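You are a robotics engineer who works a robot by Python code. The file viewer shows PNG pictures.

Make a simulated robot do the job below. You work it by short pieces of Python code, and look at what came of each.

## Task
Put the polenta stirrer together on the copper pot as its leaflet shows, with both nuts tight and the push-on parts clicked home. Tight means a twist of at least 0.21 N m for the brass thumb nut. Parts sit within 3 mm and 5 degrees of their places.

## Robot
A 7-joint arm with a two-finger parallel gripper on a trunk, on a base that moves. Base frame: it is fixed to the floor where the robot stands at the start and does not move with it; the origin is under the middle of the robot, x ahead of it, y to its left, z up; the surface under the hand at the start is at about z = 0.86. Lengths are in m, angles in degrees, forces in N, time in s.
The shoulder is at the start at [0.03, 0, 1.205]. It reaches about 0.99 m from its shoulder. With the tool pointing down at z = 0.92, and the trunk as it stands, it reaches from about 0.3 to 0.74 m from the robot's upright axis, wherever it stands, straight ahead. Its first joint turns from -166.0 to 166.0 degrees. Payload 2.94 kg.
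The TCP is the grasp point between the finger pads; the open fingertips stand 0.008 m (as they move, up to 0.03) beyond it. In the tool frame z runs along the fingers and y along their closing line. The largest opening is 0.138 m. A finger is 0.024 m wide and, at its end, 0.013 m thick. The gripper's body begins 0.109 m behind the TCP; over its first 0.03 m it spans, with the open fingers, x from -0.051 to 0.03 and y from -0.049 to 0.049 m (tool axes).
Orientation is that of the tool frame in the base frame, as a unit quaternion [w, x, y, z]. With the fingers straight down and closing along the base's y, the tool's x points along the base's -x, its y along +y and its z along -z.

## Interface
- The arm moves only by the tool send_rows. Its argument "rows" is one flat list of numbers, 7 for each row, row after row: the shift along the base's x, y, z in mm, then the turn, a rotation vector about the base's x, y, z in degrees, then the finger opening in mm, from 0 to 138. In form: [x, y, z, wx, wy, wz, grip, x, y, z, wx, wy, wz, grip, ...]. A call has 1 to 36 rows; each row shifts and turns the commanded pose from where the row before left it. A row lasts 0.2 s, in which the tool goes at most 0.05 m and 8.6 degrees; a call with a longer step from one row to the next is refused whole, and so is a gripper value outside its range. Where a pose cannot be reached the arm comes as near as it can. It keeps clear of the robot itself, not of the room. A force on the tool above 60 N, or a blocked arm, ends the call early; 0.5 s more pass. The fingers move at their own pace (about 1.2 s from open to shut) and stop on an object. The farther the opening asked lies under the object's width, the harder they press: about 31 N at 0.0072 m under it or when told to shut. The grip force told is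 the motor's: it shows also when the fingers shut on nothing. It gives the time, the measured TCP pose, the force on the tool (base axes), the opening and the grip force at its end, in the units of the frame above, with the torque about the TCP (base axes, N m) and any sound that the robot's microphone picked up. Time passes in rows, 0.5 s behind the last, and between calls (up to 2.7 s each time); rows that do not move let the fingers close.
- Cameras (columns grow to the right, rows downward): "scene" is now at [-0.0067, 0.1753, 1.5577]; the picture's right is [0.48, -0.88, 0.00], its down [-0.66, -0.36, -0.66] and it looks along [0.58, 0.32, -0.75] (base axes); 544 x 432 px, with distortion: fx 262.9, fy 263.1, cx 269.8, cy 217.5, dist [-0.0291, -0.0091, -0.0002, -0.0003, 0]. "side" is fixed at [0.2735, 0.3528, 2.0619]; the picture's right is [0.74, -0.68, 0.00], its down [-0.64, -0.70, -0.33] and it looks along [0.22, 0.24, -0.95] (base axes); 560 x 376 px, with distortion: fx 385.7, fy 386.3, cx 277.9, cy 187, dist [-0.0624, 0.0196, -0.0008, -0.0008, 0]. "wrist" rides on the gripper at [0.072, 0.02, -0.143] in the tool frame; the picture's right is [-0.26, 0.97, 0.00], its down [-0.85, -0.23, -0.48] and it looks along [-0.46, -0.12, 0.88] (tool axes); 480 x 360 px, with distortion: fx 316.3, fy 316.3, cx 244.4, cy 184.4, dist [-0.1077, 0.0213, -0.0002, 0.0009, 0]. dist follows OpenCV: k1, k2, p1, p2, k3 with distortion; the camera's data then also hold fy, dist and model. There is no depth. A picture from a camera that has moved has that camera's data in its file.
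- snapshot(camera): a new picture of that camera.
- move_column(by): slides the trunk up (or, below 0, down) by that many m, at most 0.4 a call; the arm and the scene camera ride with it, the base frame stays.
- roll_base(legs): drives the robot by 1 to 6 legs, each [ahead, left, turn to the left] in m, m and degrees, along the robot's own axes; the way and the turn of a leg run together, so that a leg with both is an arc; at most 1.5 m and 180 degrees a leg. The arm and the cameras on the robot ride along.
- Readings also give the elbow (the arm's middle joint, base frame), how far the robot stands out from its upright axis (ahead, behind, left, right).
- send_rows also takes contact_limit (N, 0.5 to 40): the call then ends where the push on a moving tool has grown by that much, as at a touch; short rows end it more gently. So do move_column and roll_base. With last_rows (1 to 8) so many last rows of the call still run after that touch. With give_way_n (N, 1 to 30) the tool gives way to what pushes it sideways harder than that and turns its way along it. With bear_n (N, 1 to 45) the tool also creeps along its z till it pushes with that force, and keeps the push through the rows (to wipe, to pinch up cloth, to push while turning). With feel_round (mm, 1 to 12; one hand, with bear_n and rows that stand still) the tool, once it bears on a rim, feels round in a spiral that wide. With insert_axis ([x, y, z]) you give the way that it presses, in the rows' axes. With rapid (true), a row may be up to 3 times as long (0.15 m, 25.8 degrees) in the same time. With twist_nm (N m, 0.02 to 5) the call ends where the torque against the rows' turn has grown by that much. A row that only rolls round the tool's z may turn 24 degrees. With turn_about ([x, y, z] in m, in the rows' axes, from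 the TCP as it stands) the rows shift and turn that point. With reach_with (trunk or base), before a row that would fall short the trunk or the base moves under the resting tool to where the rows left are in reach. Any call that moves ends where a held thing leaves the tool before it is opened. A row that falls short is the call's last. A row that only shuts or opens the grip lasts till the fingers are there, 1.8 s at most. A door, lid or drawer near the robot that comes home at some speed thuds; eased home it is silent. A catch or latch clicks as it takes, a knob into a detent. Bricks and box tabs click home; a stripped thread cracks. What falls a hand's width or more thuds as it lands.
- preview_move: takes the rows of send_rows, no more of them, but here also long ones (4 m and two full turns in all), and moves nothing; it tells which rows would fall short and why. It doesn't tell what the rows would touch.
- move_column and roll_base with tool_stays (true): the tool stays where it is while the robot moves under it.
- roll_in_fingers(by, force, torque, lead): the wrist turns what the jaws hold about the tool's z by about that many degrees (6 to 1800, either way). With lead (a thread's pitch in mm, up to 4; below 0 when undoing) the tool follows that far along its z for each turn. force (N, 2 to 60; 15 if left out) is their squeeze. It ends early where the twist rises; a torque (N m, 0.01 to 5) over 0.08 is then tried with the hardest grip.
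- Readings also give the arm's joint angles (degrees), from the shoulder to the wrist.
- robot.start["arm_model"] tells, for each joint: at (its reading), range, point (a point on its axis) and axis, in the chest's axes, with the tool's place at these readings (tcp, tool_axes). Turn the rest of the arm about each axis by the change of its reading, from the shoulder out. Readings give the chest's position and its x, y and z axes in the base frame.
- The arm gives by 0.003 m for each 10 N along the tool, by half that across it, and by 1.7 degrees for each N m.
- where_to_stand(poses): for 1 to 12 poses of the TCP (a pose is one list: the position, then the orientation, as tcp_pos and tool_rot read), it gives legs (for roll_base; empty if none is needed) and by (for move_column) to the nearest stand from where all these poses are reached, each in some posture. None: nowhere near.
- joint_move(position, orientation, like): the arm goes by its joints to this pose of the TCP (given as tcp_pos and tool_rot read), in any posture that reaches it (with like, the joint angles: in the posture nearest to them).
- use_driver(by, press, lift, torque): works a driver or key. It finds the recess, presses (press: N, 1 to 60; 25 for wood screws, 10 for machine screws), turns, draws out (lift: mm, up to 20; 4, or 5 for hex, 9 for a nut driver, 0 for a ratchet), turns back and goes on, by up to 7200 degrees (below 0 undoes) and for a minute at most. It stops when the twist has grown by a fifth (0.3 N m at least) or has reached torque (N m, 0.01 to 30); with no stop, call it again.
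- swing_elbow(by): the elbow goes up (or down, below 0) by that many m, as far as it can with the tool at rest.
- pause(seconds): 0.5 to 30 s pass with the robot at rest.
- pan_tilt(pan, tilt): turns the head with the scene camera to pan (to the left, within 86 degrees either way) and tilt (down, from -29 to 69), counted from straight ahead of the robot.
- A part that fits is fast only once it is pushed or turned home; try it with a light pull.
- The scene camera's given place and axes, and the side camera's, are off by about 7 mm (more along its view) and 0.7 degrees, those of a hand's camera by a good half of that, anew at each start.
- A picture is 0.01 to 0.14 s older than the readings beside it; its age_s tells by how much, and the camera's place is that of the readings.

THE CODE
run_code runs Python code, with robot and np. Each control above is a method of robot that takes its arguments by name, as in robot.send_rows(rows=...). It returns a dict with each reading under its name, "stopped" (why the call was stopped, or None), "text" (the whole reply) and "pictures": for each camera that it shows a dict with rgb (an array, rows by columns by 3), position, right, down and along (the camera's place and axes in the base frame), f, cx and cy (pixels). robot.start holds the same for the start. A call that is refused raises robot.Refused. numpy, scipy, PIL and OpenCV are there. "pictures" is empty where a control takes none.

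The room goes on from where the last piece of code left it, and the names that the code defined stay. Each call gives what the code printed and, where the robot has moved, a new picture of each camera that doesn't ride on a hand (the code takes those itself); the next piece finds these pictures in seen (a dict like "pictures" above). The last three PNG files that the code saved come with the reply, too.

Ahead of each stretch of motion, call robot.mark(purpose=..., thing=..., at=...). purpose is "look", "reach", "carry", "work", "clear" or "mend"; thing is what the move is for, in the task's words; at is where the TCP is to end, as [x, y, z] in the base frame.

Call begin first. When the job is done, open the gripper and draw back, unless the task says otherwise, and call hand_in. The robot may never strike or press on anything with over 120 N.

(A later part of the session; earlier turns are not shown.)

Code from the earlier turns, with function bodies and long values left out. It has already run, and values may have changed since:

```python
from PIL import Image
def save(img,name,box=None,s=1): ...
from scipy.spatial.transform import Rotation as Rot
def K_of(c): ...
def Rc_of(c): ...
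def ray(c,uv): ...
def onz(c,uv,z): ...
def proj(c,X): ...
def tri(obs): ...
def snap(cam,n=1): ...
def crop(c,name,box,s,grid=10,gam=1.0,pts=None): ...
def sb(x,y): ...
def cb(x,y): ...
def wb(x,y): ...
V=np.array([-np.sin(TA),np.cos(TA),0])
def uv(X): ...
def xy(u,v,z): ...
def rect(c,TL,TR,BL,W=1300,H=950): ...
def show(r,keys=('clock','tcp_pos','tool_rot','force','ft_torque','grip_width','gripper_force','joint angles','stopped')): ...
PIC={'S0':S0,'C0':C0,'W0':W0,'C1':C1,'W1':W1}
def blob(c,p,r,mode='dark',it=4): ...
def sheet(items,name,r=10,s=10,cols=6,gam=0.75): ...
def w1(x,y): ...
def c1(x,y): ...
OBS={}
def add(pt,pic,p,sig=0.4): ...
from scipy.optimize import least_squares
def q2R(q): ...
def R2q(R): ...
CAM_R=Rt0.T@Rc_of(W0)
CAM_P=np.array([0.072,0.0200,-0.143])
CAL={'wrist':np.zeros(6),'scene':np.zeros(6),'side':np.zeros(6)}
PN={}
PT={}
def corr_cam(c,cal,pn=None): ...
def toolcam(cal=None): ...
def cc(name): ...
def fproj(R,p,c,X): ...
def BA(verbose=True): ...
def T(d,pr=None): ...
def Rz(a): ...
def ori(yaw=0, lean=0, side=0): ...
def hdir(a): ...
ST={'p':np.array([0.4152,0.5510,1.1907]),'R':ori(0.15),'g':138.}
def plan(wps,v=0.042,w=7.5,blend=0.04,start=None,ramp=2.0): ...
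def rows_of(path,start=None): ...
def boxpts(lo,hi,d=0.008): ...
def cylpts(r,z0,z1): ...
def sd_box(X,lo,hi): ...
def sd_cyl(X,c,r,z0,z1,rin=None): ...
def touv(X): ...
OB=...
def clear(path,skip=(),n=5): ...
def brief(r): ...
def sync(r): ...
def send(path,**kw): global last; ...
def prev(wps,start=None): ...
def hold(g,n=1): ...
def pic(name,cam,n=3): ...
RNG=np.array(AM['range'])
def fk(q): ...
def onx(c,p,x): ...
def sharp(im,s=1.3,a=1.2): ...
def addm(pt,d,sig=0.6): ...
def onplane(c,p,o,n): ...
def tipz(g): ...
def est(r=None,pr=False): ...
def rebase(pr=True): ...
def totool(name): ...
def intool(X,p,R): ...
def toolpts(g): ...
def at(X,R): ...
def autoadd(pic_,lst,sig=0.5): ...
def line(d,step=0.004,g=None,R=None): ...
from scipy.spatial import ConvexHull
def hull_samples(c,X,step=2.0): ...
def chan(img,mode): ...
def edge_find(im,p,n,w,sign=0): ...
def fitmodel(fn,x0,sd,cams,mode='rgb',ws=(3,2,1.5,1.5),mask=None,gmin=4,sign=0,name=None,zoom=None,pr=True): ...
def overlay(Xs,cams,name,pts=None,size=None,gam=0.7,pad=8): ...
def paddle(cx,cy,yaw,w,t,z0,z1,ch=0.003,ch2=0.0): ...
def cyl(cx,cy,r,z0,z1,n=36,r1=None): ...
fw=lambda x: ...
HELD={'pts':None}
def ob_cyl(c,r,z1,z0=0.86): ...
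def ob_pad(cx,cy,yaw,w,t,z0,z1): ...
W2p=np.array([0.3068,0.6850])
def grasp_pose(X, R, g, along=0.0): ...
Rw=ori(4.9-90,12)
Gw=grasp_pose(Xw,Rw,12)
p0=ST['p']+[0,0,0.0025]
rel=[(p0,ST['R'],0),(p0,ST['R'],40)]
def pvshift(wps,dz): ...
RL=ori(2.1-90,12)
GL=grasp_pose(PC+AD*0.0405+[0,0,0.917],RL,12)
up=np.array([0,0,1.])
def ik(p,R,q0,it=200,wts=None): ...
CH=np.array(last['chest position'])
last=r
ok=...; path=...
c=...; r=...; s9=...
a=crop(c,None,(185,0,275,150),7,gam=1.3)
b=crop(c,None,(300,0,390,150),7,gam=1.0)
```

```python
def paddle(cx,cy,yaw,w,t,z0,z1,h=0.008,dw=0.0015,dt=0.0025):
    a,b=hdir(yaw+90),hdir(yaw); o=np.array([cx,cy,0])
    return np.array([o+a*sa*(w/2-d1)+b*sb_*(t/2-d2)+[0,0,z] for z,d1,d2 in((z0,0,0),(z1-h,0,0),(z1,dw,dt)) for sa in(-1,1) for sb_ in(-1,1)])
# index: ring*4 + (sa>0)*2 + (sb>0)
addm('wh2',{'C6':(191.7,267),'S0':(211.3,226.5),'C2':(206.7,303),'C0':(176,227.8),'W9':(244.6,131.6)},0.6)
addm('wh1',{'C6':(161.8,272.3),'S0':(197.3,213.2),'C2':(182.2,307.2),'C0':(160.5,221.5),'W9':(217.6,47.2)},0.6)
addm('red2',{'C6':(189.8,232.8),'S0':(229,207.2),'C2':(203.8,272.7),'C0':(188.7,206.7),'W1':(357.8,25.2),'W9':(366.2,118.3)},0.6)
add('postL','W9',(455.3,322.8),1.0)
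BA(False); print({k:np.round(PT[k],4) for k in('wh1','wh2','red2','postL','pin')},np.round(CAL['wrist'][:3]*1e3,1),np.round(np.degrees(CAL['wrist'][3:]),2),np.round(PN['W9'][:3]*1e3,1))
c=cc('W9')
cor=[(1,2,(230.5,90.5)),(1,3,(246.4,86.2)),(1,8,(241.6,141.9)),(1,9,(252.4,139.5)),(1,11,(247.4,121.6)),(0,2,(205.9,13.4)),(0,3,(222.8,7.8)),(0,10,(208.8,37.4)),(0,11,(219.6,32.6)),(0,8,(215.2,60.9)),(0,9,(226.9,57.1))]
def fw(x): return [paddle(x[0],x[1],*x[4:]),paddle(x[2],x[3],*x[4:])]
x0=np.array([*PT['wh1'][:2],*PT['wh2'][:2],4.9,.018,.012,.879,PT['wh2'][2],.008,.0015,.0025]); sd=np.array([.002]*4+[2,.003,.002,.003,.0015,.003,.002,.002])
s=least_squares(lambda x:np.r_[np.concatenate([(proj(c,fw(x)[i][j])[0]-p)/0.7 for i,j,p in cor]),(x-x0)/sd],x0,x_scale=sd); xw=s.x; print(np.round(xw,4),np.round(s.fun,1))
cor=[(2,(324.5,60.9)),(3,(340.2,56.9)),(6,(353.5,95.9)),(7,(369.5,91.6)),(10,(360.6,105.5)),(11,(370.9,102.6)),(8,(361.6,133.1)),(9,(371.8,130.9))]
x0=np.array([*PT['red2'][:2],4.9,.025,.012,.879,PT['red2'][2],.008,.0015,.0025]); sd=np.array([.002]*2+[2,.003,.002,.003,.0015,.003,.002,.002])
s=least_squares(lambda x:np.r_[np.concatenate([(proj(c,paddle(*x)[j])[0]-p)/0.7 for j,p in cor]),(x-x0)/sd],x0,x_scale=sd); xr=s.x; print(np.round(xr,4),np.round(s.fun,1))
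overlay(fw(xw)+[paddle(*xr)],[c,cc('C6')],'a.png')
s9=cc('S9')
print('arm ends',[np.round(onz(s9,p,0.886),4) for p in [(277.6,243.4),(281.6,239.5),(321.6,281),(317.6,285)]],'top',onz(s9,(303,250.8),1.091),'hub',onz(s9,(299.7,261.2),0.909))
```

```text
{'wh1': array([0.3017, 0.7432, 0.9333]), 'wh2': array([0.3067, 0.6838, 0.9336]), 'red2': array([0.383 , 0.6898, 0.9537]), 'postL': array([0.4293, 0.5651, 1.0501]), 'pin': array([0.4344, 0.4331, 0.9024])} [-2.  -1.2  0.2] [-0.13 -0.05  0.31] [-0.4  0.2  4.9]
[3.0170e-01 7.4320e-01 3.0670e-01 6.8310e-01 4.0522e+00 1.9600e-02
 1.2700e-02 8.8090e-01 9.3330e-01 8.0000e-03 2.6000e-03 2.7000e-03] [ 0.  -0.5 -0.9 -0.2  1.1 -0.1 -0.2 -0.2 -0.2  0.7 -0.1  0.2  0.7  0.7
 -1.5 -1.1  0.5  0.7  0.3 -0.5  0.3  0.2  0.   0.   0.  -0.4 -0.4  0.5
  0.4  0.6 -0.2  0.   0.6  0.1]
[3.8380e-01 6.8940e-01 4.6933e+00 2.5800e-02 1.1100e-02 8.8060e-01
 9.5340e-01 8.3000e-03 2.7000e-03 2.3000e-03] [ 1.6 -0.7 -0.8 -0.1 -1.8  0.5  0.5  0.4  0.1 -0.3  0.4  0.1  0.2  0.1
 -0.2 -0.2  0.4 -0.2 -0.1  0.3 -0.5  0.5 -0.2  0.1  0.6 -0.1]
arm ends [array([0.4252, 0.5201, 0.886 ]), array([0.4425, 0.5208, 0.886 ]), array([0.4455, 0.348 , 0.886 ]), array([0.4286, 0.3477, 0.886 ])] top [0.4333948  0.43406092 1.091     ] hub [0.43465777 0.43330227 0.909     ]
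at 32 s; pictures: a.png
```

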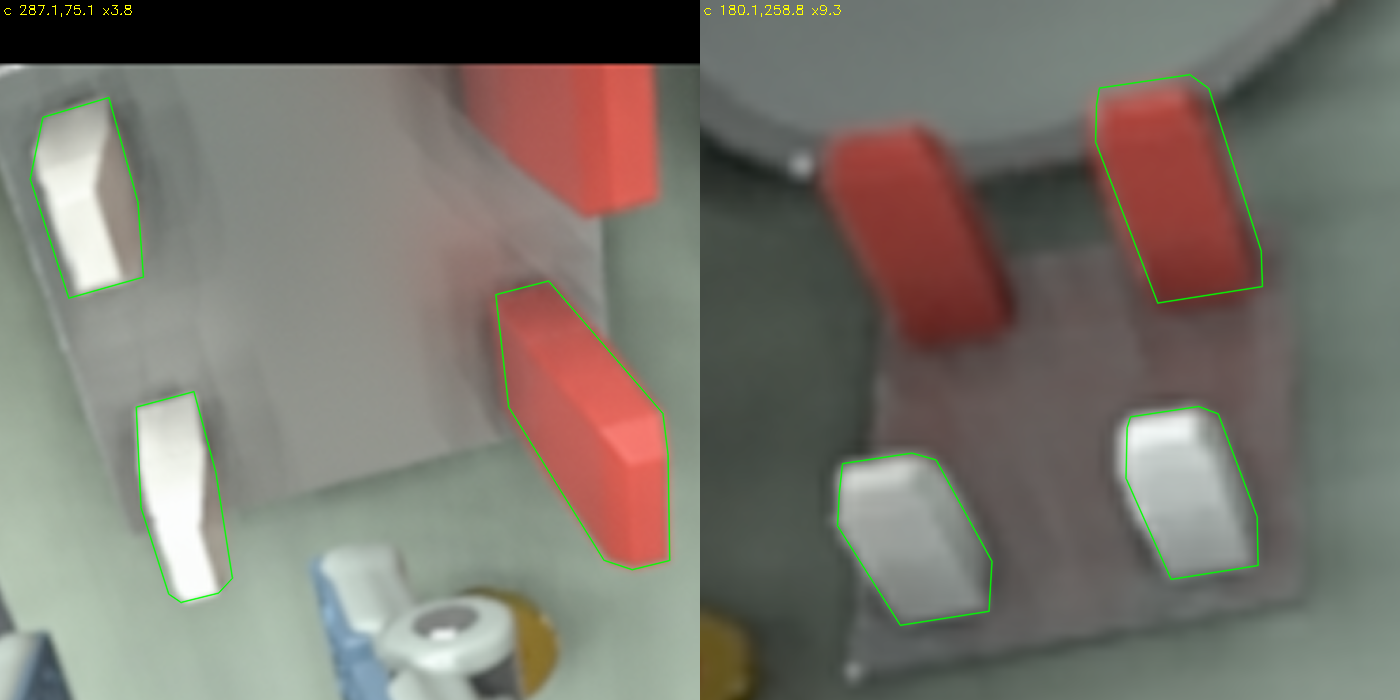

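```python
del OBS[('postL','W9')]; PN['W9']=np.zeros(6)
add('earLf','W9',(1193/3-.5,716/3-.5),1.0); add('earLb','W9',(1314/3-.5,692/3-.5),1.0)
BA(False); print({k:np.round(PT[k],4) for k in('wh1','wh2','red2','postL','pin')},np.round(CAL['wrist'][:3]*1e3,1),np.round(np.degrees(CAL['wrist'][3:]),2),np.round(PN['W9'][:3]*1e3,1))
c=cc('W9')
print([(k,np.round(proj(c,PT[k[0]])[0]-v[0],1)) for k,v in OBS.items() if k[1]=='W9'])
cor=[(1,2,(230.5,90.5)),(1,3,(246.4,86.2)),(1,8,(241.6,141.9)),(1,9,(252.4,139.5)),(1,11,(247.4,121.6)),(0,2,(205.9,13.4)),(0,3,(222.8,7.8)),(0,10,(208.8,37.4)),(0,11,(219.6,32.6)),(0,8,(215.2,60.9)),(0,9,(226.9,57.1))]
x0=np.array([*PT['wh1'][:2],*PT['wh2'][:2],4.9,.018,.012,.879,PT['wh2'][2],.008,.0015,.0025]); sd=np.array([.001]*4+[2,.003,.002,.003,.0015,.003,.002,.002])
s=least_squares(lambda x:np.r_[np.concatenate([(proj(c,fw(x)[i][j])[0]-p)/0.7 for i,j,p in cor]),(x-x0)/sd],x0,x_scale=sd); xw=s.x; print(np.round(xw,4).tolist())
cor=[(2,(324.5,60.9)),(3,(340.2,56.9)),(6,(353.5,95.9)),(7,(369.5,91.6)),(10,(360.6,105.5)),(11,(370.9,102.6)),(8,(361.6,133.1)),(9,(371.8,130.9))]
x0=np.array([*PT['red2'][:2],4.9,.025,.012,.879,PT['red2'][2],.008,.0015,.0025]); sd=np.array([.001]*2+[2,.003,.002,.003,.0015,.003,.002,.002])
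s=least_squares(lambda x:np.r_[np.concatenate([(proj(c,paddle(*x)[j])[0]-p)/0.7 for j,p in cor]),(x-x0)/sd],x0,x_scale=sd); xr=s.x; print(np.round(xr,4).tolist())
overlay(fw(xw)+[paddle(*xr)],[c,cc('C6')],'a.png')
sheet([(n,c,proj(c,PT[n])[0]) for n in('earLf','earLb','postL')],'b.png',r=20,s=8,cols=3)
```

```text
{'wh1': array([0.3021, 0.7443, 0.9315]), 'wh2': array([0.3071, 0.6853, 0.9307]), 'red2': array([0.3828, 0.6911, 0.9504]), 'postL': array([0.429 , 0.5651, 1.052 ]), 'pin': array([0.4339, 0.4331, 0.903 ])} [-1.8 -0.7  0.3] [ 0.04 -0.11  0.3 ] [-0.1 -0.1 -0. ]
[(('wh2', 'W9'), array([0.2, 0.1])), (('wh1', 'W9'), array([-0., -0.])), (('red2', 'W9'), array([-0.4,  0.1])), (('earLf', 'W9'), array([-0.5,  0.1])), (('earLb', 'W9'), array([ 1.3, -0.4]))]
[0.3021, 0.7442, 0.3071, 0.6851, 4.0001, 0.0201, 0.0125, 0.8798, 0.9309, 0.008, 0.0029, 0.0027]
[0.3831, 0.6911, 4.7183, 0.0259, 0.0109, 0.8789, 0.9506, 0.0079, 0.0029, 0.0023]
at 32 s; pictures: a.png, b.png
```

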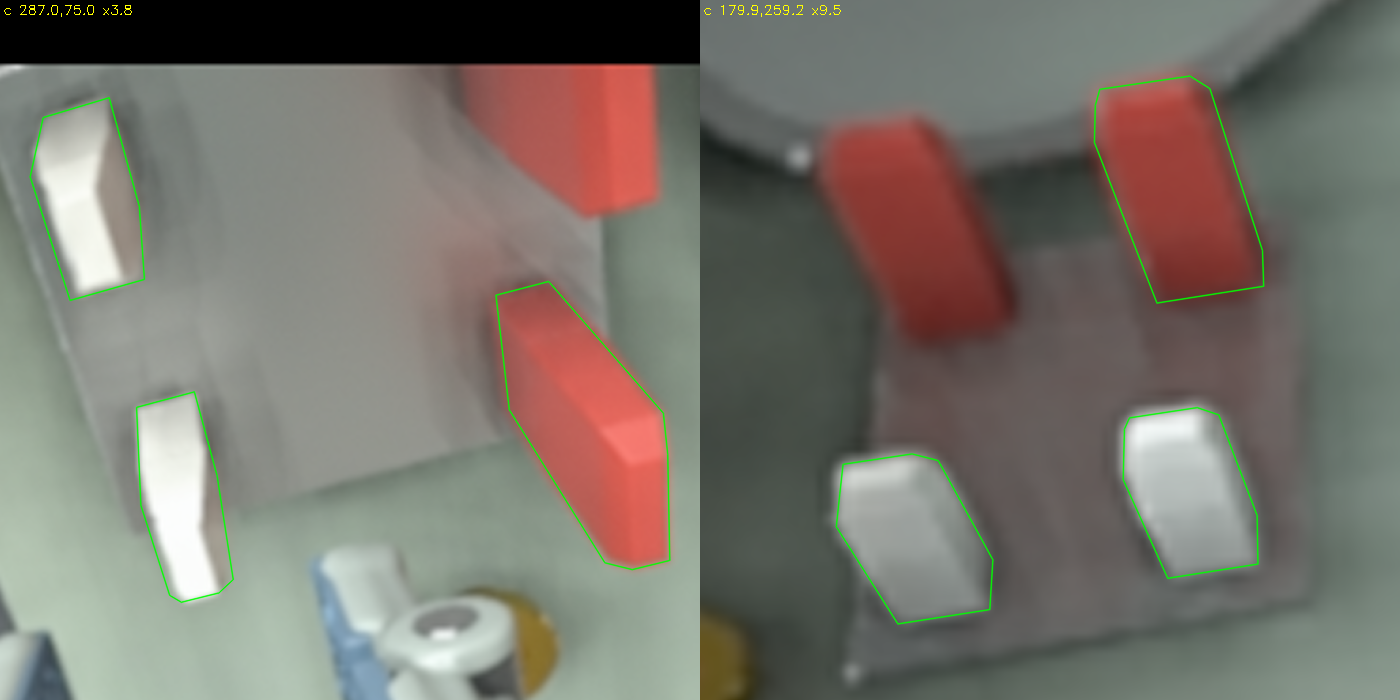

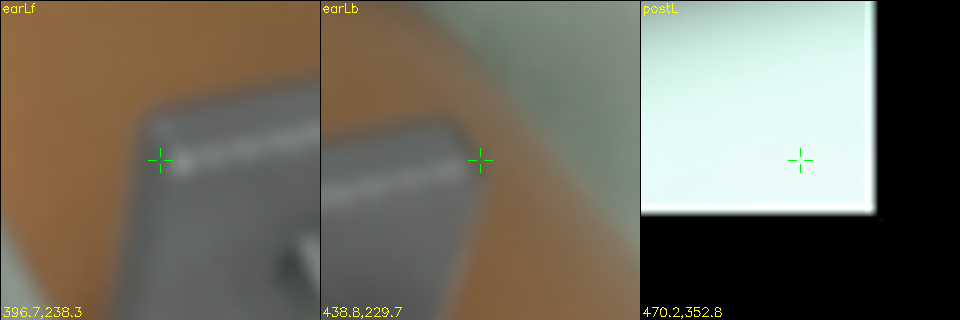

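```python
W1p=np.array([0.3021,0.7443]);W2p=np.array([0.3071,0.6851]);R1p=np.array([0.378,0.7508]);R2p=np.array([0.383,0.691])
rebase(False)
Rw=ori(4.7-90,12); Gw=grasp_pose(np.r_[W2p,0.906]-V*0.001,Rw,12)
path=plan([(Gw,Rw,26)],v=0.025); print(clear(path,n=4))
robot.mark(purpose='reach',thing='white paddle',at=list(Gw))
r=send(path); p,R=est(pr=True)
c=pic('W10','wrist',3)
print('paddle in tool',intool(np.r_[W2p,0.915],p,R))
overlay([paddle(*W2p,4.7,.020,.012,.880,.931,.008,.003,.0027)],[c],'a.png',pad=50,size=900,gam=1)
```

```text
[('wh2', 6.6, 'fing', 4), ('wh1', 30.8, 'fing', 4), ('sill', 31.9, 'cam', 4), ('mat', 32.0, 'fing', 4)]
t 33.4 tcp [0.3057, 0.6868, 0.9349] err [-1.  -3.4  0.1] [ 0.22 -0.2   0.29] F [1.3, -0.1, -0.3] M [-0.01, 0.03, 0.03] w 0.0258 0.1 J [-66.4, 33.3, -19.6, 120.0, 3.4, 36.4, 131.1] stop None
    ["joints allow a turn about the tool's z of: [90.0, -360.0]"]
  est [0.3059 0.6875 0.9357] vs cmd [-0.8 -2.7  0.8] [ 0.25 -0.22  0.27] cam-tcp [0.4 1.4 1.5]
paddle in tool [[0.00174997 0.00088495 0.02073407]]
at 33 s; pictures: scene, side, a.png
```

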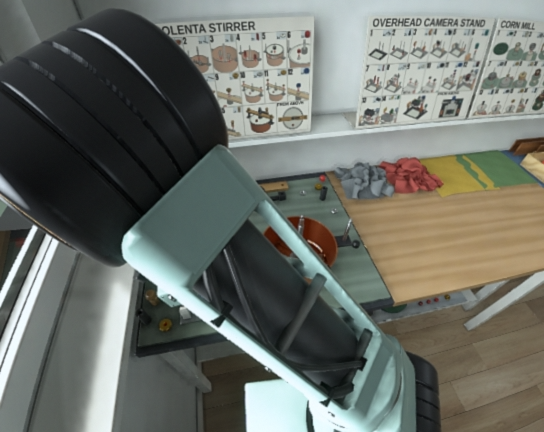

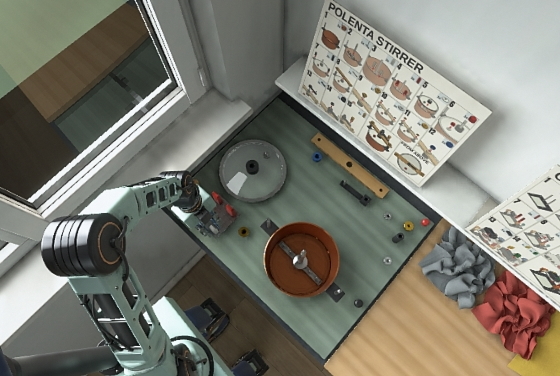

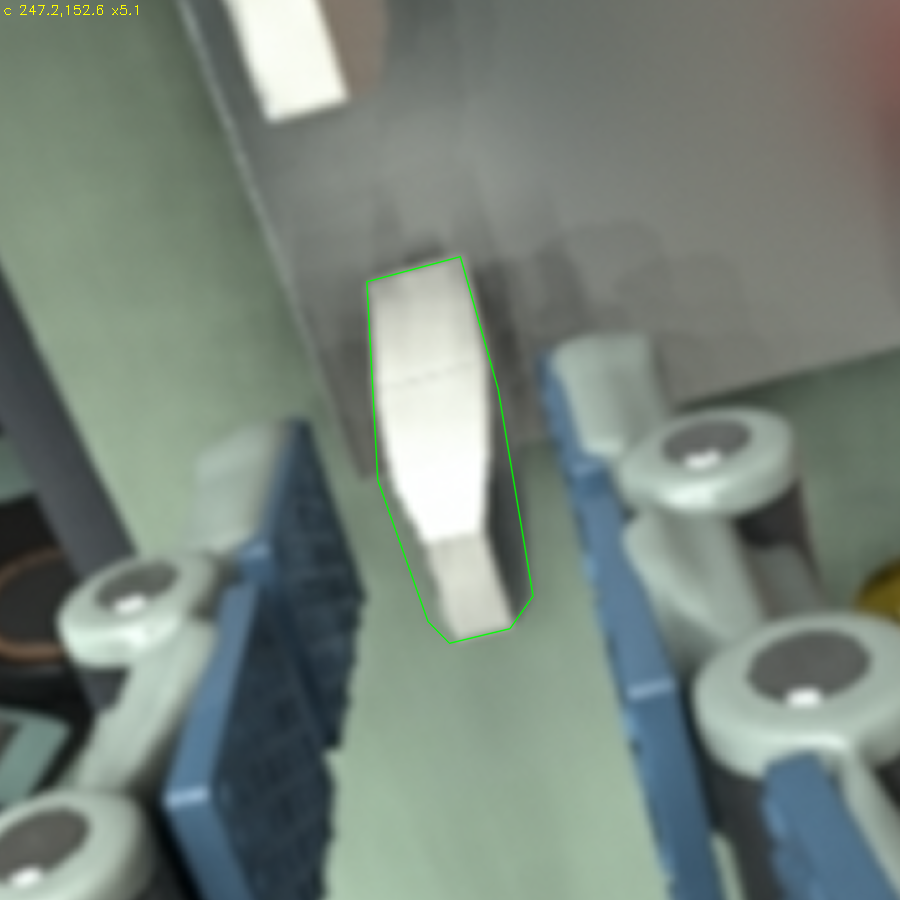

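```python
def filt(k=0.35,pr=True):
    p,R=est(pr=pr); ST['p']=ST['p']+k*(p-ST['p']); ST['R']=Rot.from_rotvec(k*Rot.from_matrix(R@ST['R'].T).as_rotvec()).as_matrix()@ST['R']; return p,R
filt(0.85,False)
ST_=ST['p']+Rw[:,1]*0.0007
r=send([(ST_,ST['R'],22),(ST_,ST['R'],0)]); pG,RG=filt(); pic('W11','wrist',2)
def take(ptsW,refW,pG,RG):
    HELD.clear(); HELD.update(pts=intool(ptsW,pG,RG),ref=intool(refW,pG,RG)[0],up=RG.T@up)
def dense(X,n=4):
    h=ConvexHull(X); out=[X]
    for s in h.simplices:
        for a,b in((0,1),(1,2),(0,2)): out.append(np.linspace(X[s[a]],X[s[b]],n+2)[1:-1])
    return np.vstack(out)
take(dense(paddle(*W2p,4.7,.020,.012,.880,.931)),np.r_[W2p,0.880],pG,RG); print(HELD['ref'])
del OB['wh2']
ARM=1.3; AD=hdir(90+ARM); PC=np.array([0.4339,0.4331,0])
RL=Rz(ARM-4.7)@RG; TL=PC+AD*0.040
wps=[(pG+[0,0,0.03],None,0,0.01,0.015),(pG+[0.005,-0.005,0.11],None,0,0.04),(at([0.385,0.53,1.02],RL),RL,0,0.04),(at(TL+[-0.004,0.004,1.01],RL),RL,0,0.03),(at(TL+[0,0,0.935],RL),RL,0,0,0.03)]
path=plan(wps); print(clear(path,skip=('mat',),n=6),len(path)); pv=robot.preview_move(rows=rows_of(path))['text']; print(pv)
```

```text
t 34.4 tcp [0.306, 0.6876, 0.9342] err [-0.7 -0.4 -1.3] [ 0.01 -0.01  0.07] F [-0.4, 0.1, -0.2] M [0.02, -0.01, -0.02] w 0.0124 30.5 J [-66.3, 33.3, -19.6, 119.9, 3.4, 36.5, 131.0] stop None
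    ["joints allow a turn about the tool's z of: [90.0, -360.0]"]
  est [0.3062 0.6875 0.9352] vs cmd [-0.5 -0.5 -0.3] [ 0.03  0.   -0.01] cam-tcp [ 0.5 -0.3  2. ]
[0.00887238 0.00046108 0.05454679]
[('shaft', 16.7, 'body', 13), ('postL', 27.6, 'fing', 8), ('wh1', 33.4, 'fing', 0), ('sill', 37.1, 'cam', 0), ('pot', 38.0, 'fing', 13), ('red2', 48.0, 'fing', 0)] 14
every row is in reach
at 34 s; pictures: scene, side
```

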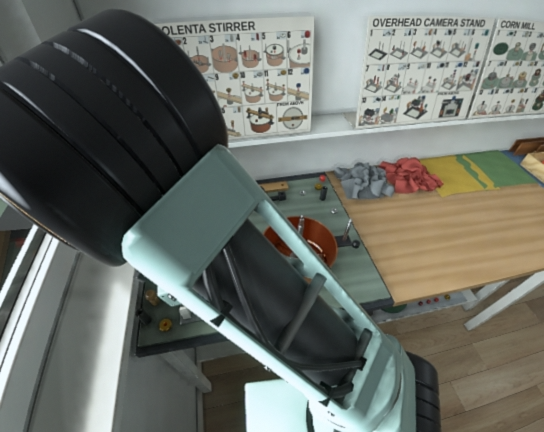

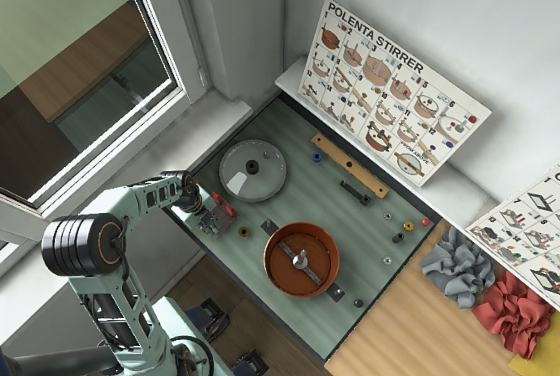

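```python
robot.mark(purpose='carry',thing='white paddle',at=list(at(TL+[0,0,0.887],RL)))
r=send(plan([(ST['p']+[0,0,0.04],None,0)],v=0.015,ramp=1)); filt()
c=pic('W12','wrist',3)
crop(c,'a.png',(120,0,400,240),4,grid=20)
```

```text
t 35.6 tcp [0.3073, 0.6865, 0.9758] err [ 0.7 -1.3  0.4] [-0.   -0.01  0.07] F [-0.8, -0.1, 0.2] M [0.03, 0.0, 0.01] w 0.0124 30.6 J [-67.8, 27.9, -21.4, 119.5, 1.6, 42.2, 131.6] stop None
    ["joints allow a turn about the tool's z of: [90.0, -360.0]"]
  est [0.3069 0.6872 0.9764] vs cmd [ 0.4 -0.6  1. ] [ 0.07 -0.    0.  ] cam-tcp [-0.7  1.3  1.2]
at 36 s; pictures: scene, side, a.png
```

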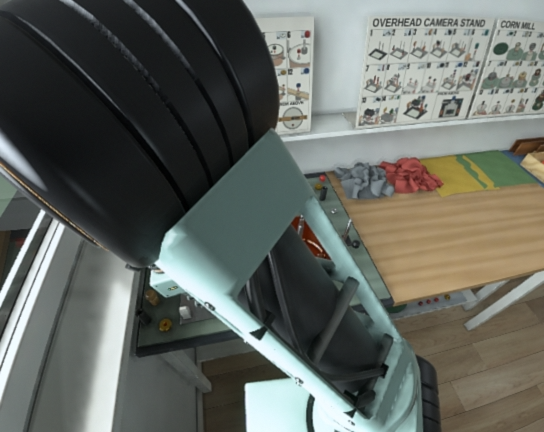

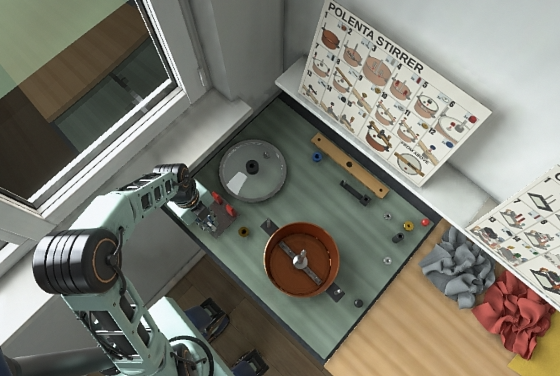

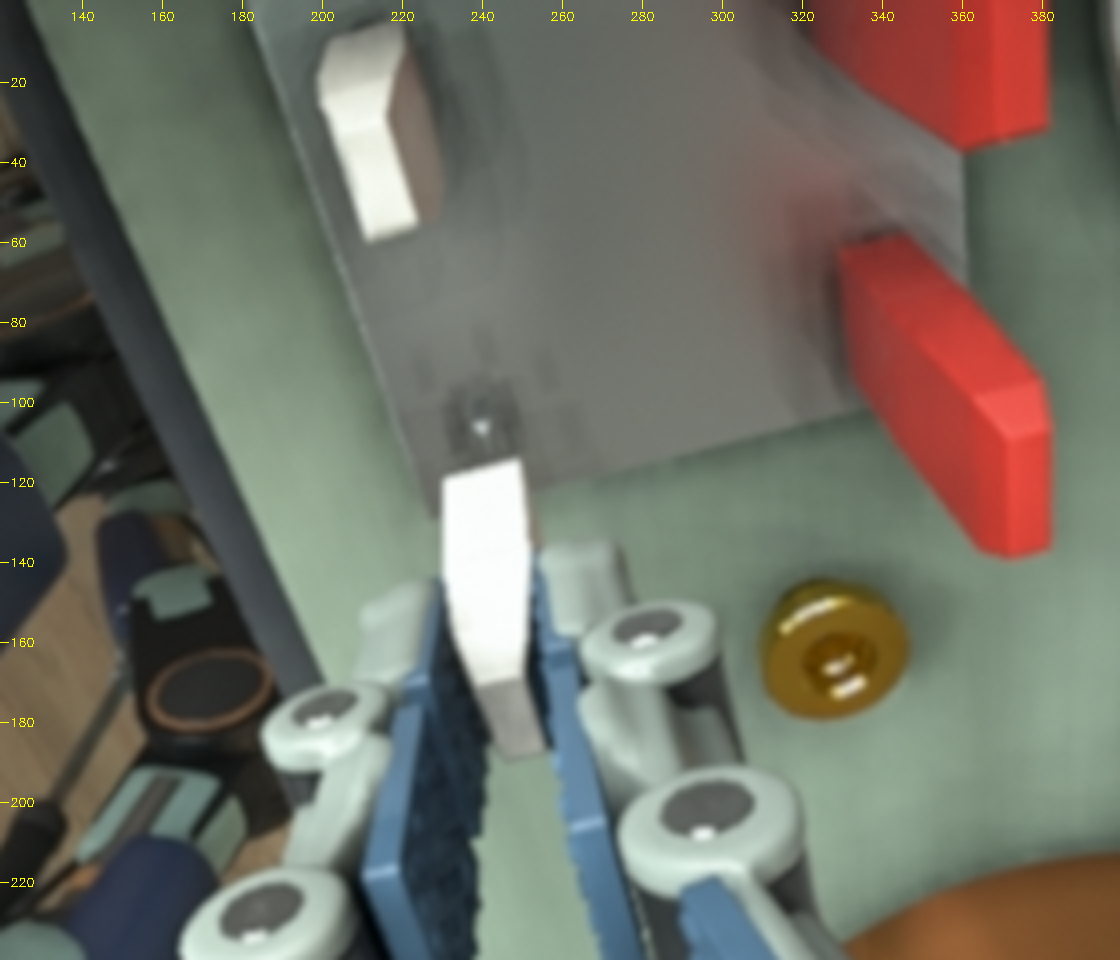

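```python
tc=toolcam()
pt=intool(paddle(*W2p,4.7,.020,.0124,.880,.931,.008,.003,.0027),pG,RG)
print(np.round(proj(tc,pt[[2,3,8,9,10,11]])-np.array([(229.75,119.25),(249.75,113.75),(245,190),(256.25,187),(239,170.75),(250.75,168.25)]),1))
path=plan(wps[1:]); print(clear(path,skip=('mat',),n=4),len(path))
r=send(path); filt(0.2)
c=pic('W13','wrist',3); s13=pic('S13','side',4); c13=pic('C13','scene',4)
def tab(r_,w,z0=0.886,z1=0.908): return paddle(*(PC+AD*r_)[:2],ARM,w,0.004,z0,z1,0.001,0,0)
overlay([tab(0.04,0.008),tab(0.072,0.015),cyl(*PC[:2],0.021,0.877,0.909)],[c],'a.png',pad=30,size=1000,gam=0.8)
```

```text
[[ 0.7  0.3]
 [-0.4  0.7]
 [ 1.5  0.5]
 [ 2.8  0.5]
 [ 0.5  0. ]
 [ 2.  -0.8]]
[('shaft', 16.7, 'body', 11), ('postL', 28.6, 'fing', 6), ('pot', 38.0, 'fing', 11), ('wh1', 40.9, 'held', 0)] 12
t 38.4 tcp [0.432, 0.4766, 0.9908] err [-0.3  1.1  0.6] [-0.09  0.03 -0.04] F [0.4, 0.4, -0.1] M [0.01, -0.04, 0.02] w 0.0124 31.1 J [-40.2, 27.3, -29.8, 119.7, 2.4, 38.4, 99.4] stop None
    ["joints allow a turn about the tool's z of: [120.0, -330.0]"]
  est [0.4321 0.4768 0.991 ] vs cmd [-0.1  1.3  0.8] [-0.11  0.04 -0.01] cam-tcp [0.3 0.4 0.4]
at 38 s; pictures: scene, side, a.png
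```

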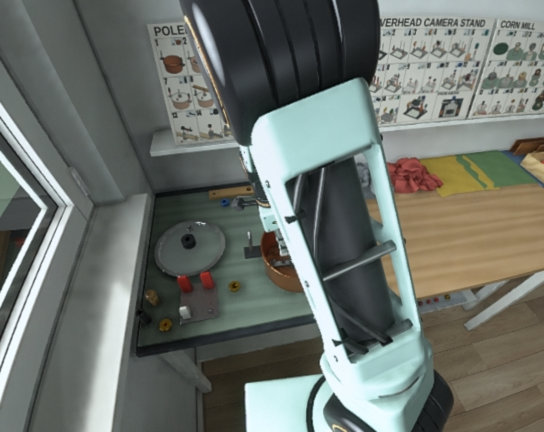

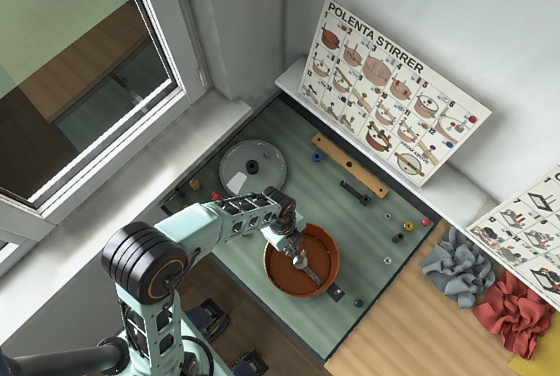

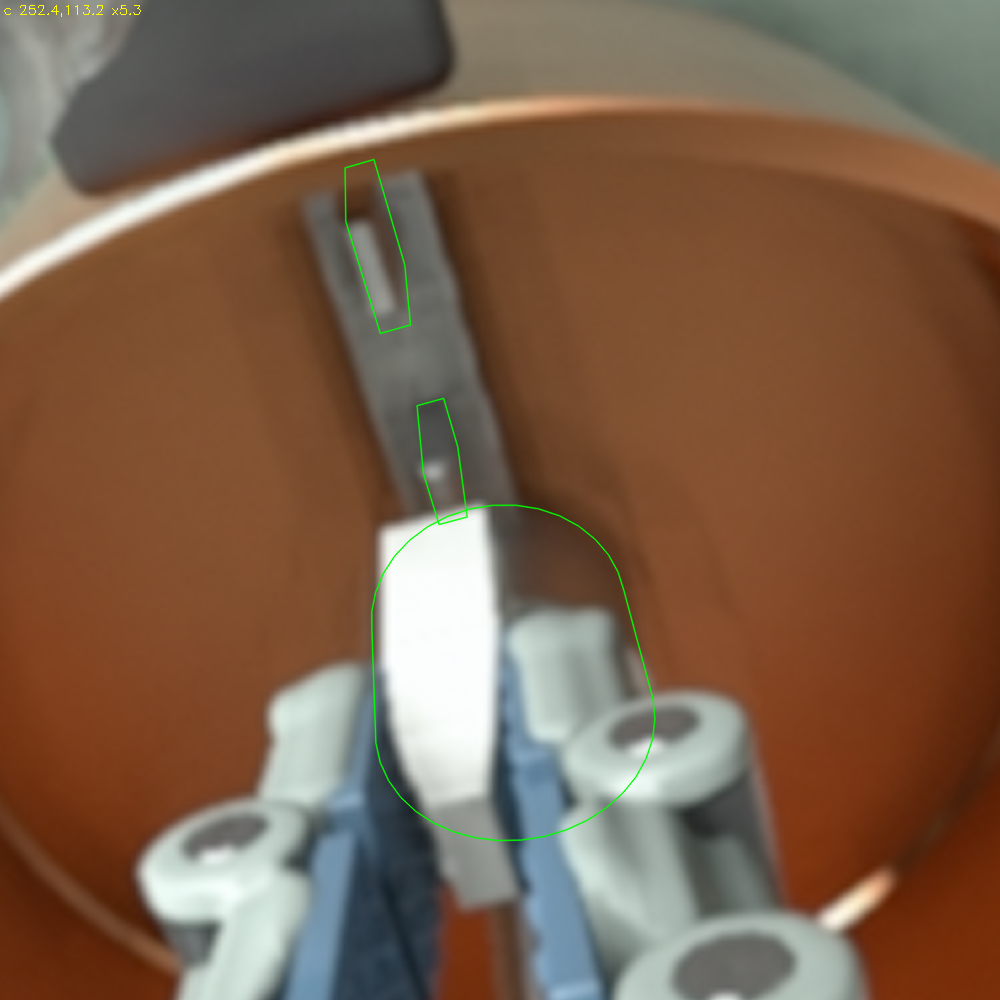

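```python
crop(c,'a.png',(200,40,280,130),12,gam=0.9)
def ov(cx,cy,s,size): return lambda X,Y:(cx+(X+.5-size/2)/s,cy+(Y+.5-size/2)/s)
o=ov(252.4,113.2,5.3,1000)
def rel_pot(X,yaw=None):
    d=X-PC; return np.round(np.array([d@hdir(ARM if yaw is None else yaw),d@hdir(90+(ARM if yaw is None else yaw)),X[2]])*1e3,1)
for n,p_,z in [('end1',(303,198),0.886),('end2',(420,170),0.886),('side1',(410,510),0.886),('side2',(515,490),0.886),('otab1',(358,222),0.908),('otab2',(388,312),0.908),('itab1',(433,466),0.908)]:
    print(n,rel_pot(onz(c,o(*p_),z)))
p,R=est(); print('held ref',rel_pot(R@HELD['ref']+p))
```

```text
end1 [ -8.6  77.3 886. ]
end2 [  7.5  76.5 886. ]
side1 [ -7.6  28.  886. ]
side2 [  8.5  26.7 886. ]
otab1 [-6.00e-01  7.90e+01  9.08e+02]
otab2 [-3.00e-01  6.69e+01  9.08e+02]
itab1 [-5.00e-01  4.46e+01  9.08e+02]
held ref [-1.000e-01  4.120e+01  9.358e+02]
at 38 s; pictures: a.png
```

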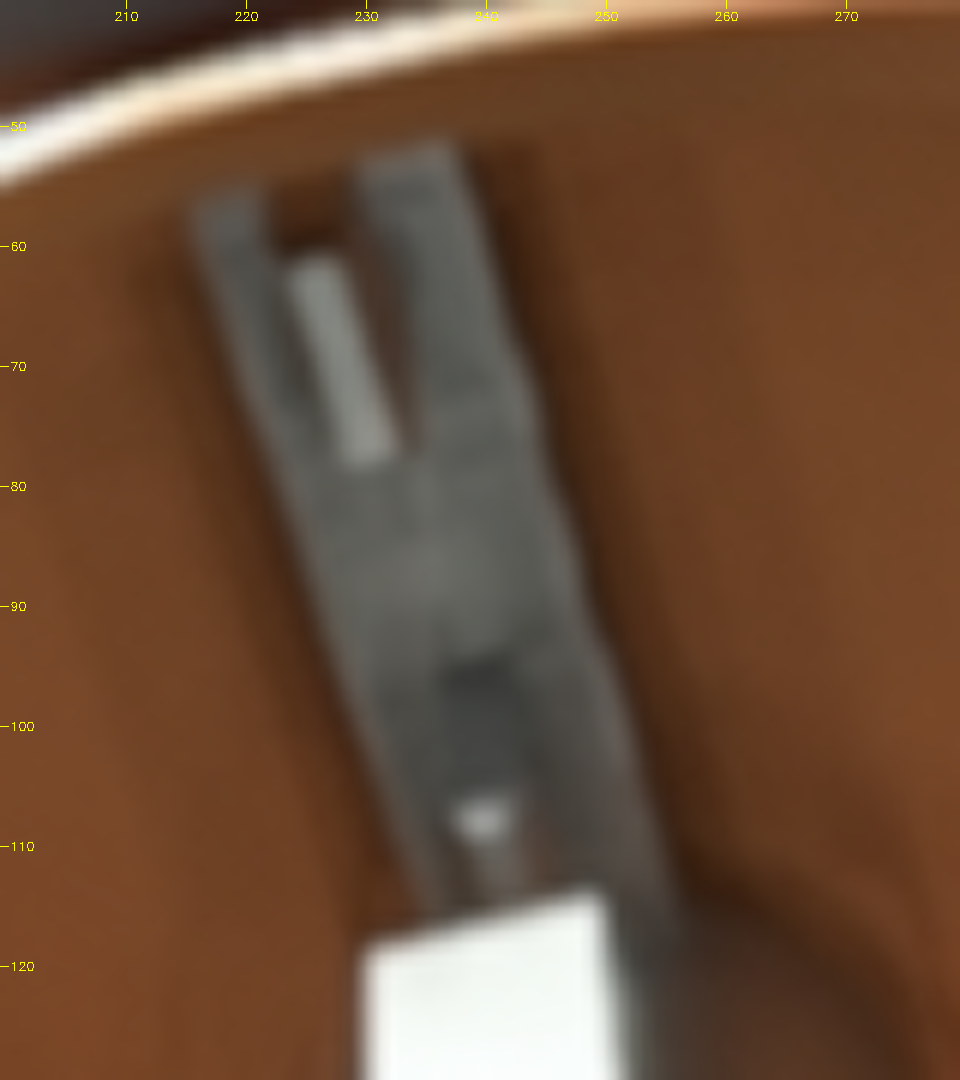

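```python
def down(d,lat=(0,0,0),step=0.005,**kw):
    n=int(np.ceil(d/step-1e-6)); lat=np.array(lat,float)
    path=[(ST['p']+lat*min(1,(i+1)/2)+[0,0,-d*(i+1)/n],ST['R'],ST['g']) for i in range(n)]
    return send(path,**kw)
def heldref():
    p,R=est(); return R@HELD['ref']+p
robot.mark(purpose='work',thing='white paddle',at=list(at(TL+[0,0,0.887],RL)))
r=down(0.054,lat=-0.0002*AD,contact_limit=10); print(rel_pot(heldref()))
c=pic('W14','wrist',3); crop(c,'a.png',(150,20,350,220),5,gam=0.9)
```

```text
t 40.4 tcp [0.4322, 0.4747, 0.9643] err [-0.  -0.9 27.9] [ 0.01 -0.06 -0.02] F [0.6, 0.2, 2.1] M [0.01, -0.01, 0.01] w 0.0124 31.1 J [-38.7, 30.5, -28.4, 120.3, 4.0, 34.6, 98.4] stop stopped in row 8: the force on the tool changed by as much as was asked; the commanded pose now lies on the row's line, as far along as the tool got
    ["joints allow a turn about the tool's z of: [120.0, -330.0]", "stopped in row 8: the force on the tool changed by as much as was asked; the commanded pose now lies on the row's line, as far along as the tool got"]
[-1.000e-01  3.990e+01  9.095e+02]
at 40 s; pictures: scene, side, a.png
```

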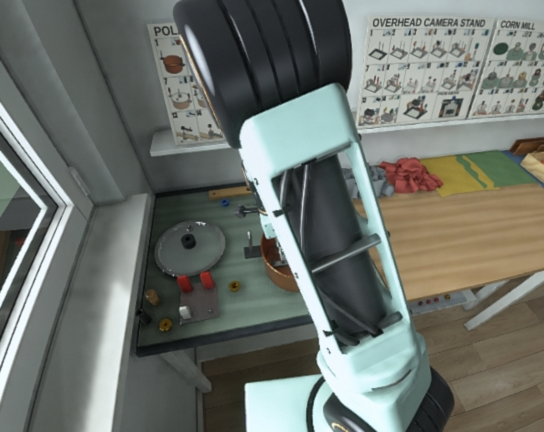

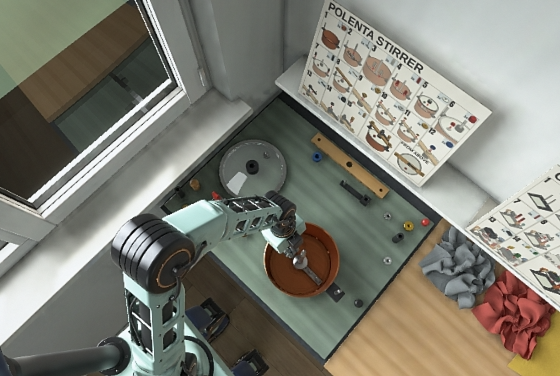

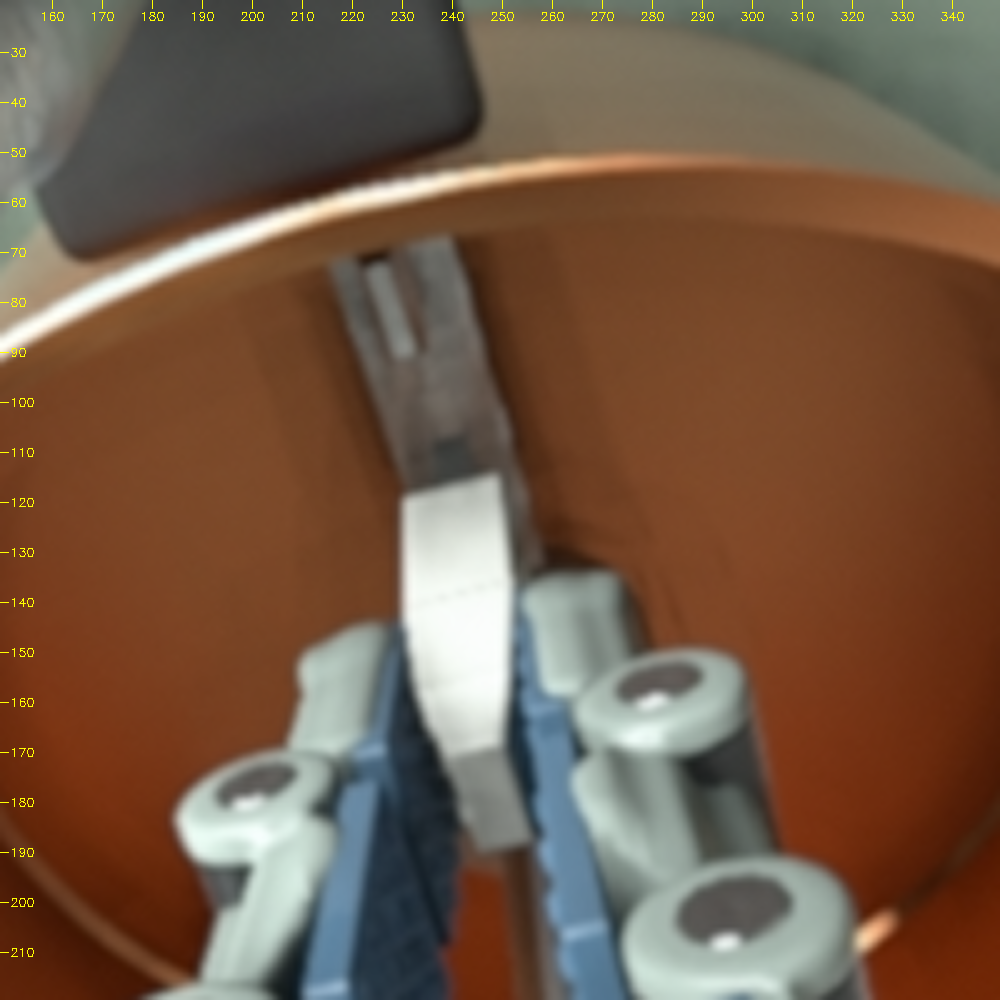

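```python
np.set_printoptions(suppress=True,precision=4,linewidth=200)
def campose(name):
    c=PIC[name]; R=Rc_of(c)@CAM_R.T; return c['position']-R@CAM_P,R
def c2t(name): # tool pose as seen with the calibrated picture pose
    c=cc(name); t=toolcam(); R=Rc_of(c)@Rc_of(t).T; return c['position']-R@t['position'],R
p,R=c2t('W14'); hb=R@HELD['ref']+p; print('held',rel_pot(hb))
for z in (hb[2]-0.002,hb[2],hb[2]+0.002):
    A=[rel_pot(onz(c,q,z)) for q in [(224.9,72.1),(229.9,90.9),(229.75,118.6),(249.6,113.6)]]
    print(round(z,4),'tab',A[0],A[1],'paddle edge',A[2],A[3],'tab c - edge c',(A[0]+A[1])/2-(A[2]+A[3])/2)
print('inner tab base',rel_pot(onz(c,(239.3,106.8),0.887)),'arm sides',[rel_pot(onz(c,q,0.887)) for q in[(215.3,72),(229.5,116),(239.7,66.5),(252,106)]])
```

```text
held [ -0.1  40.5 910. ]
0.908 tab [ -0.9  80.2 908. ] [ -1.4  68.2 908. ] paddle edge [ -6.8  50.3 908. ] [  6.2  50.  908. ] tab c - edge c [-0.85 24.05  0.  ]
0.91 tab [ -0.7  80.9 910. ] [ -1.2  69.1 910. ] paddle edge [ -6.6  51.3 910. ] [  6.4  51.1 910. ] tab c - edge c [-0.85 23.8   0.  ]
0.912 tab [ -0.5  81.6 912. ] [ -1.   69.9 912. ] paddle edge [ -6.3  52.4 912. ] [  6.5  52.1 912. ] tab c - edge c [-0.85 23.5   0.  ]
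inner tab base [ -0.5  46.4 887. ] arm sides [array([ -8.8,  74.7, 887. ]), array([ -9.1,  41.6, 887. ]), array([  7.3,  73.8, 887. ]), array([  8.1,  44.5, 887. ])]
at 40 s; pictures: none, as the robot has not moved
```

```python
ST['g']=0
sh=0.0017*AD-0.0006*hdir(ARM)
path=[(ST['p']+[0,0,0.002]+sh*0.5,ST['R'],0),(ST['p']+[0,0,0.002]+sh,ST['R'],0)]
path+=[(ST['p']+sh+[0,0,0.002-0.004*(i+1)],ST['R'],0) for i in range(7)]
r=send(path,contact_limit=12); print(rel_pot(heldref()))
c=pic('W15','wrist',3); crop(c,'a.png',(150,20,350,220),5,gam=0.9)
```

```text
t 42.5 tcp [0.4314, 0.4771, 0.9439] err [-0.2  0.7  5.6] [-0.07  0.09  0.07] F [1.3, -1.4, 10.8] M [0.0, 0.11, 0.05] w 0.0124 30.4 J [-37.8, 33.5, -26.9, 120.3, 5.4, 31.8, 98.1] stop None
    ["joints allow a turn about the tool's z of: [120.0, -330.0]", 'heard: snap']
[ -0.4  41.8 888.7]
at 43 s; pictures: scene, side, a.png
```

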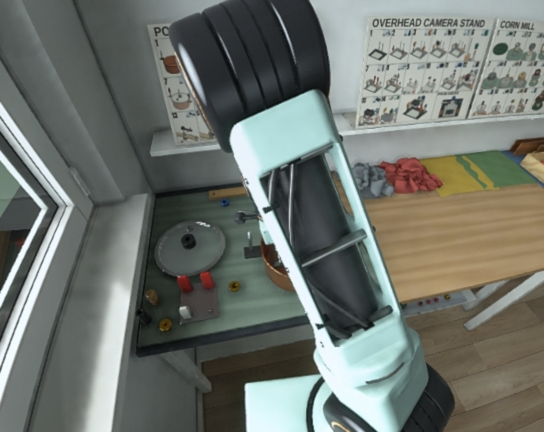

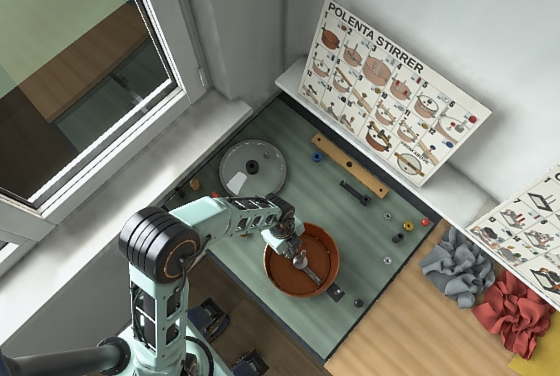

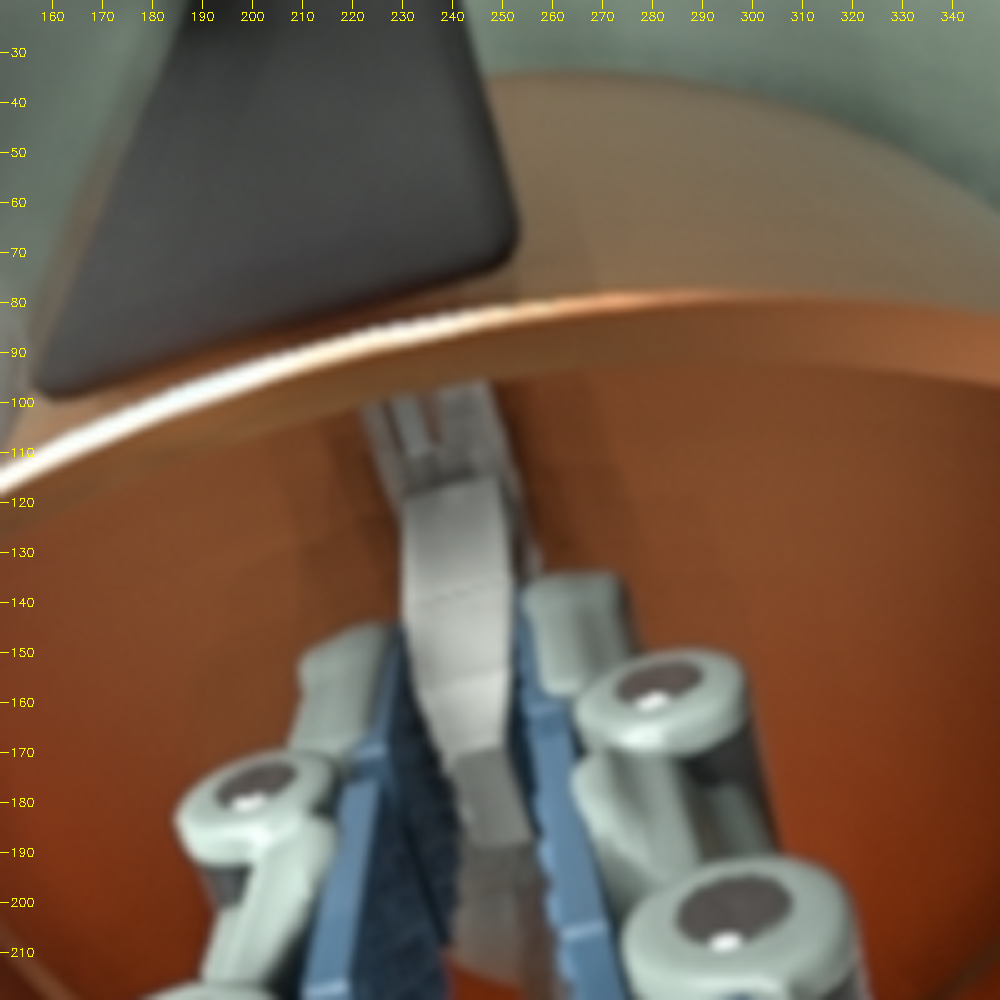

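```python
def pull(dz):
    q=ST['p']+[0,0,dz]; r=send([(q,ST['R'],ST['g'])]*3); return r
r=pull(0.0066); print(rel_pot(heldref()))
```

```text
t 43.2 tcp [0.4315, 0.4764, 0.9438] err [-0.1  0.  -1.1] [0.09 0.09 0.07] F [-0.8, 0.1, -3.4] M [0.09, 0.03, -0.01] w 0.0124 31.1 J [-37.7, 33.2, -26.9, 120.5, 5.5, 31.9, 97.9] stop None
    ['mean force: [-0.01, -0.55, -3.62]', "joints allow a turn about the tool's z of: [120.0, -330.0]"]
[ -0.3  41.1 889. ]
at 43 s; pictures: scene, side
```

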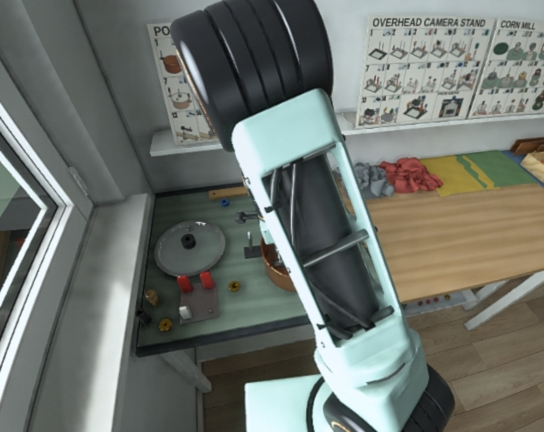

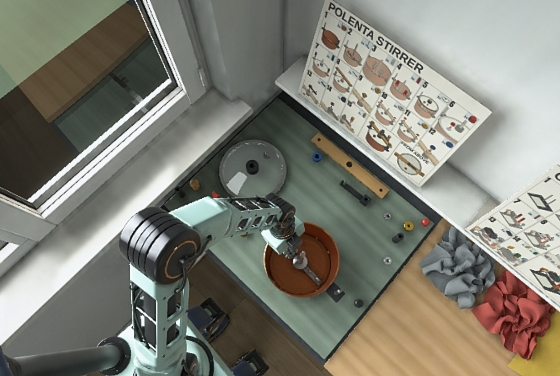

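```python
HELD={'pts':None}; OB['whL']=ob_pad(*(PC+AD*0.041)[:2],ARM,.02,.012,.87,.94)
Rw2=ori(4.7+90,12); Gw2=grasp_pose(np.r_[W1p,0.906],Rw2,12)
p0=ST['p']-[0,0,0.001]; rel=[(p0,ST['R'],0),(p0,ST['R'],28)]; s1={'p':p0,'R':ST['R'],'g':28}
wps=[(p0+[0,0.003,0.05],None,28,0.02),(p0+[-0.025,0.015,0.135],ori(-85,10),30,0.04),([0.345,0.57,1.09],ori(-30,3),34,0.05),([0.315,0.69,1.04],ori(50,6),34,0.05),(Gw2+[0,0,0.06],Rw2,34,0.02),(Gw2,Rw2,30,0,0.022)]
path=plan(wps,start=s1,w=8.3); print(clear(path,n=7),len(path))
pv=robot.preview_move(rows=rows_of((rel+path)[::2]))['text']; print(pv)
if 'every row' in pv:
    robot.mark(purpose='clear',thing='white paddle',at=list(wps[1][0])); send(rel)
    robot.mark(purpose='reach',thing='second white paddle',at=list(Gw2))
    r=send(path); p,R=filt()
    c=pic('W16','wrist',3)
    print('paddle in tool',intool(np.r_[W1p,0.915],p,R))
    overlay([paddle(*W1p,4.7,.020,.012,.880,.931,.008,.003,.0027)],[c],'a.png',pad=50,size=900,gam=1)
```

```text
[('whL', 6.7, 'fing', 0), ('wh1', 8.7, 'fing', 29), ('shaft', 9.9, 'body', 0), ('pot', 23.6, 'fing', 0), ('postL', 25.1, 'cam', 0), ('mat', 32.0, 'fing', 29), ('red1', 32.5, 'fing', 28)] 30
every row is in reach
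t 43.9 tcp [0.4323, 0.478, 0.9432] err [ 0.7  1.6 -0.7] [0.09 0.09 0.07] F [-0.6, -0.7, 0.1] M [0.03, 0.01, -0.02] w 0.028 0.0 J [-37.7, 33.3, -26.9, 120.3, 5.6, 32.0, 97.9] stop None
    ["joints allow a turn about the tool's z of: [120.0, -330.0]"]
t 50.2 tcp [0.3019, 0.7387, 0.9362] err [-0.7  0.5  1.4] [0.02 0.15 0.12] F [0.2, 0.7, 0.4] M [-0.02, -0.01, 0.04] w 0.0308 0.0 J [-33.7, 28.6, 10.3, 127.5, 15.5, 17.6, -66.9] stop None
    ["joints allow a turn about the tool's z of: [290.0, -180.0]"]
  est [0.3022 0.7383 0.9357] vs cmd [-0.4  0.1  0.8] [-0.01  0.1   0.03] cam-tcp [ 0.6 -0.8 -1. ]
paddle in tool [[-0.0016 -0.0004  0.0215]]
at 50 s; pictures: scene, side, a.png
```

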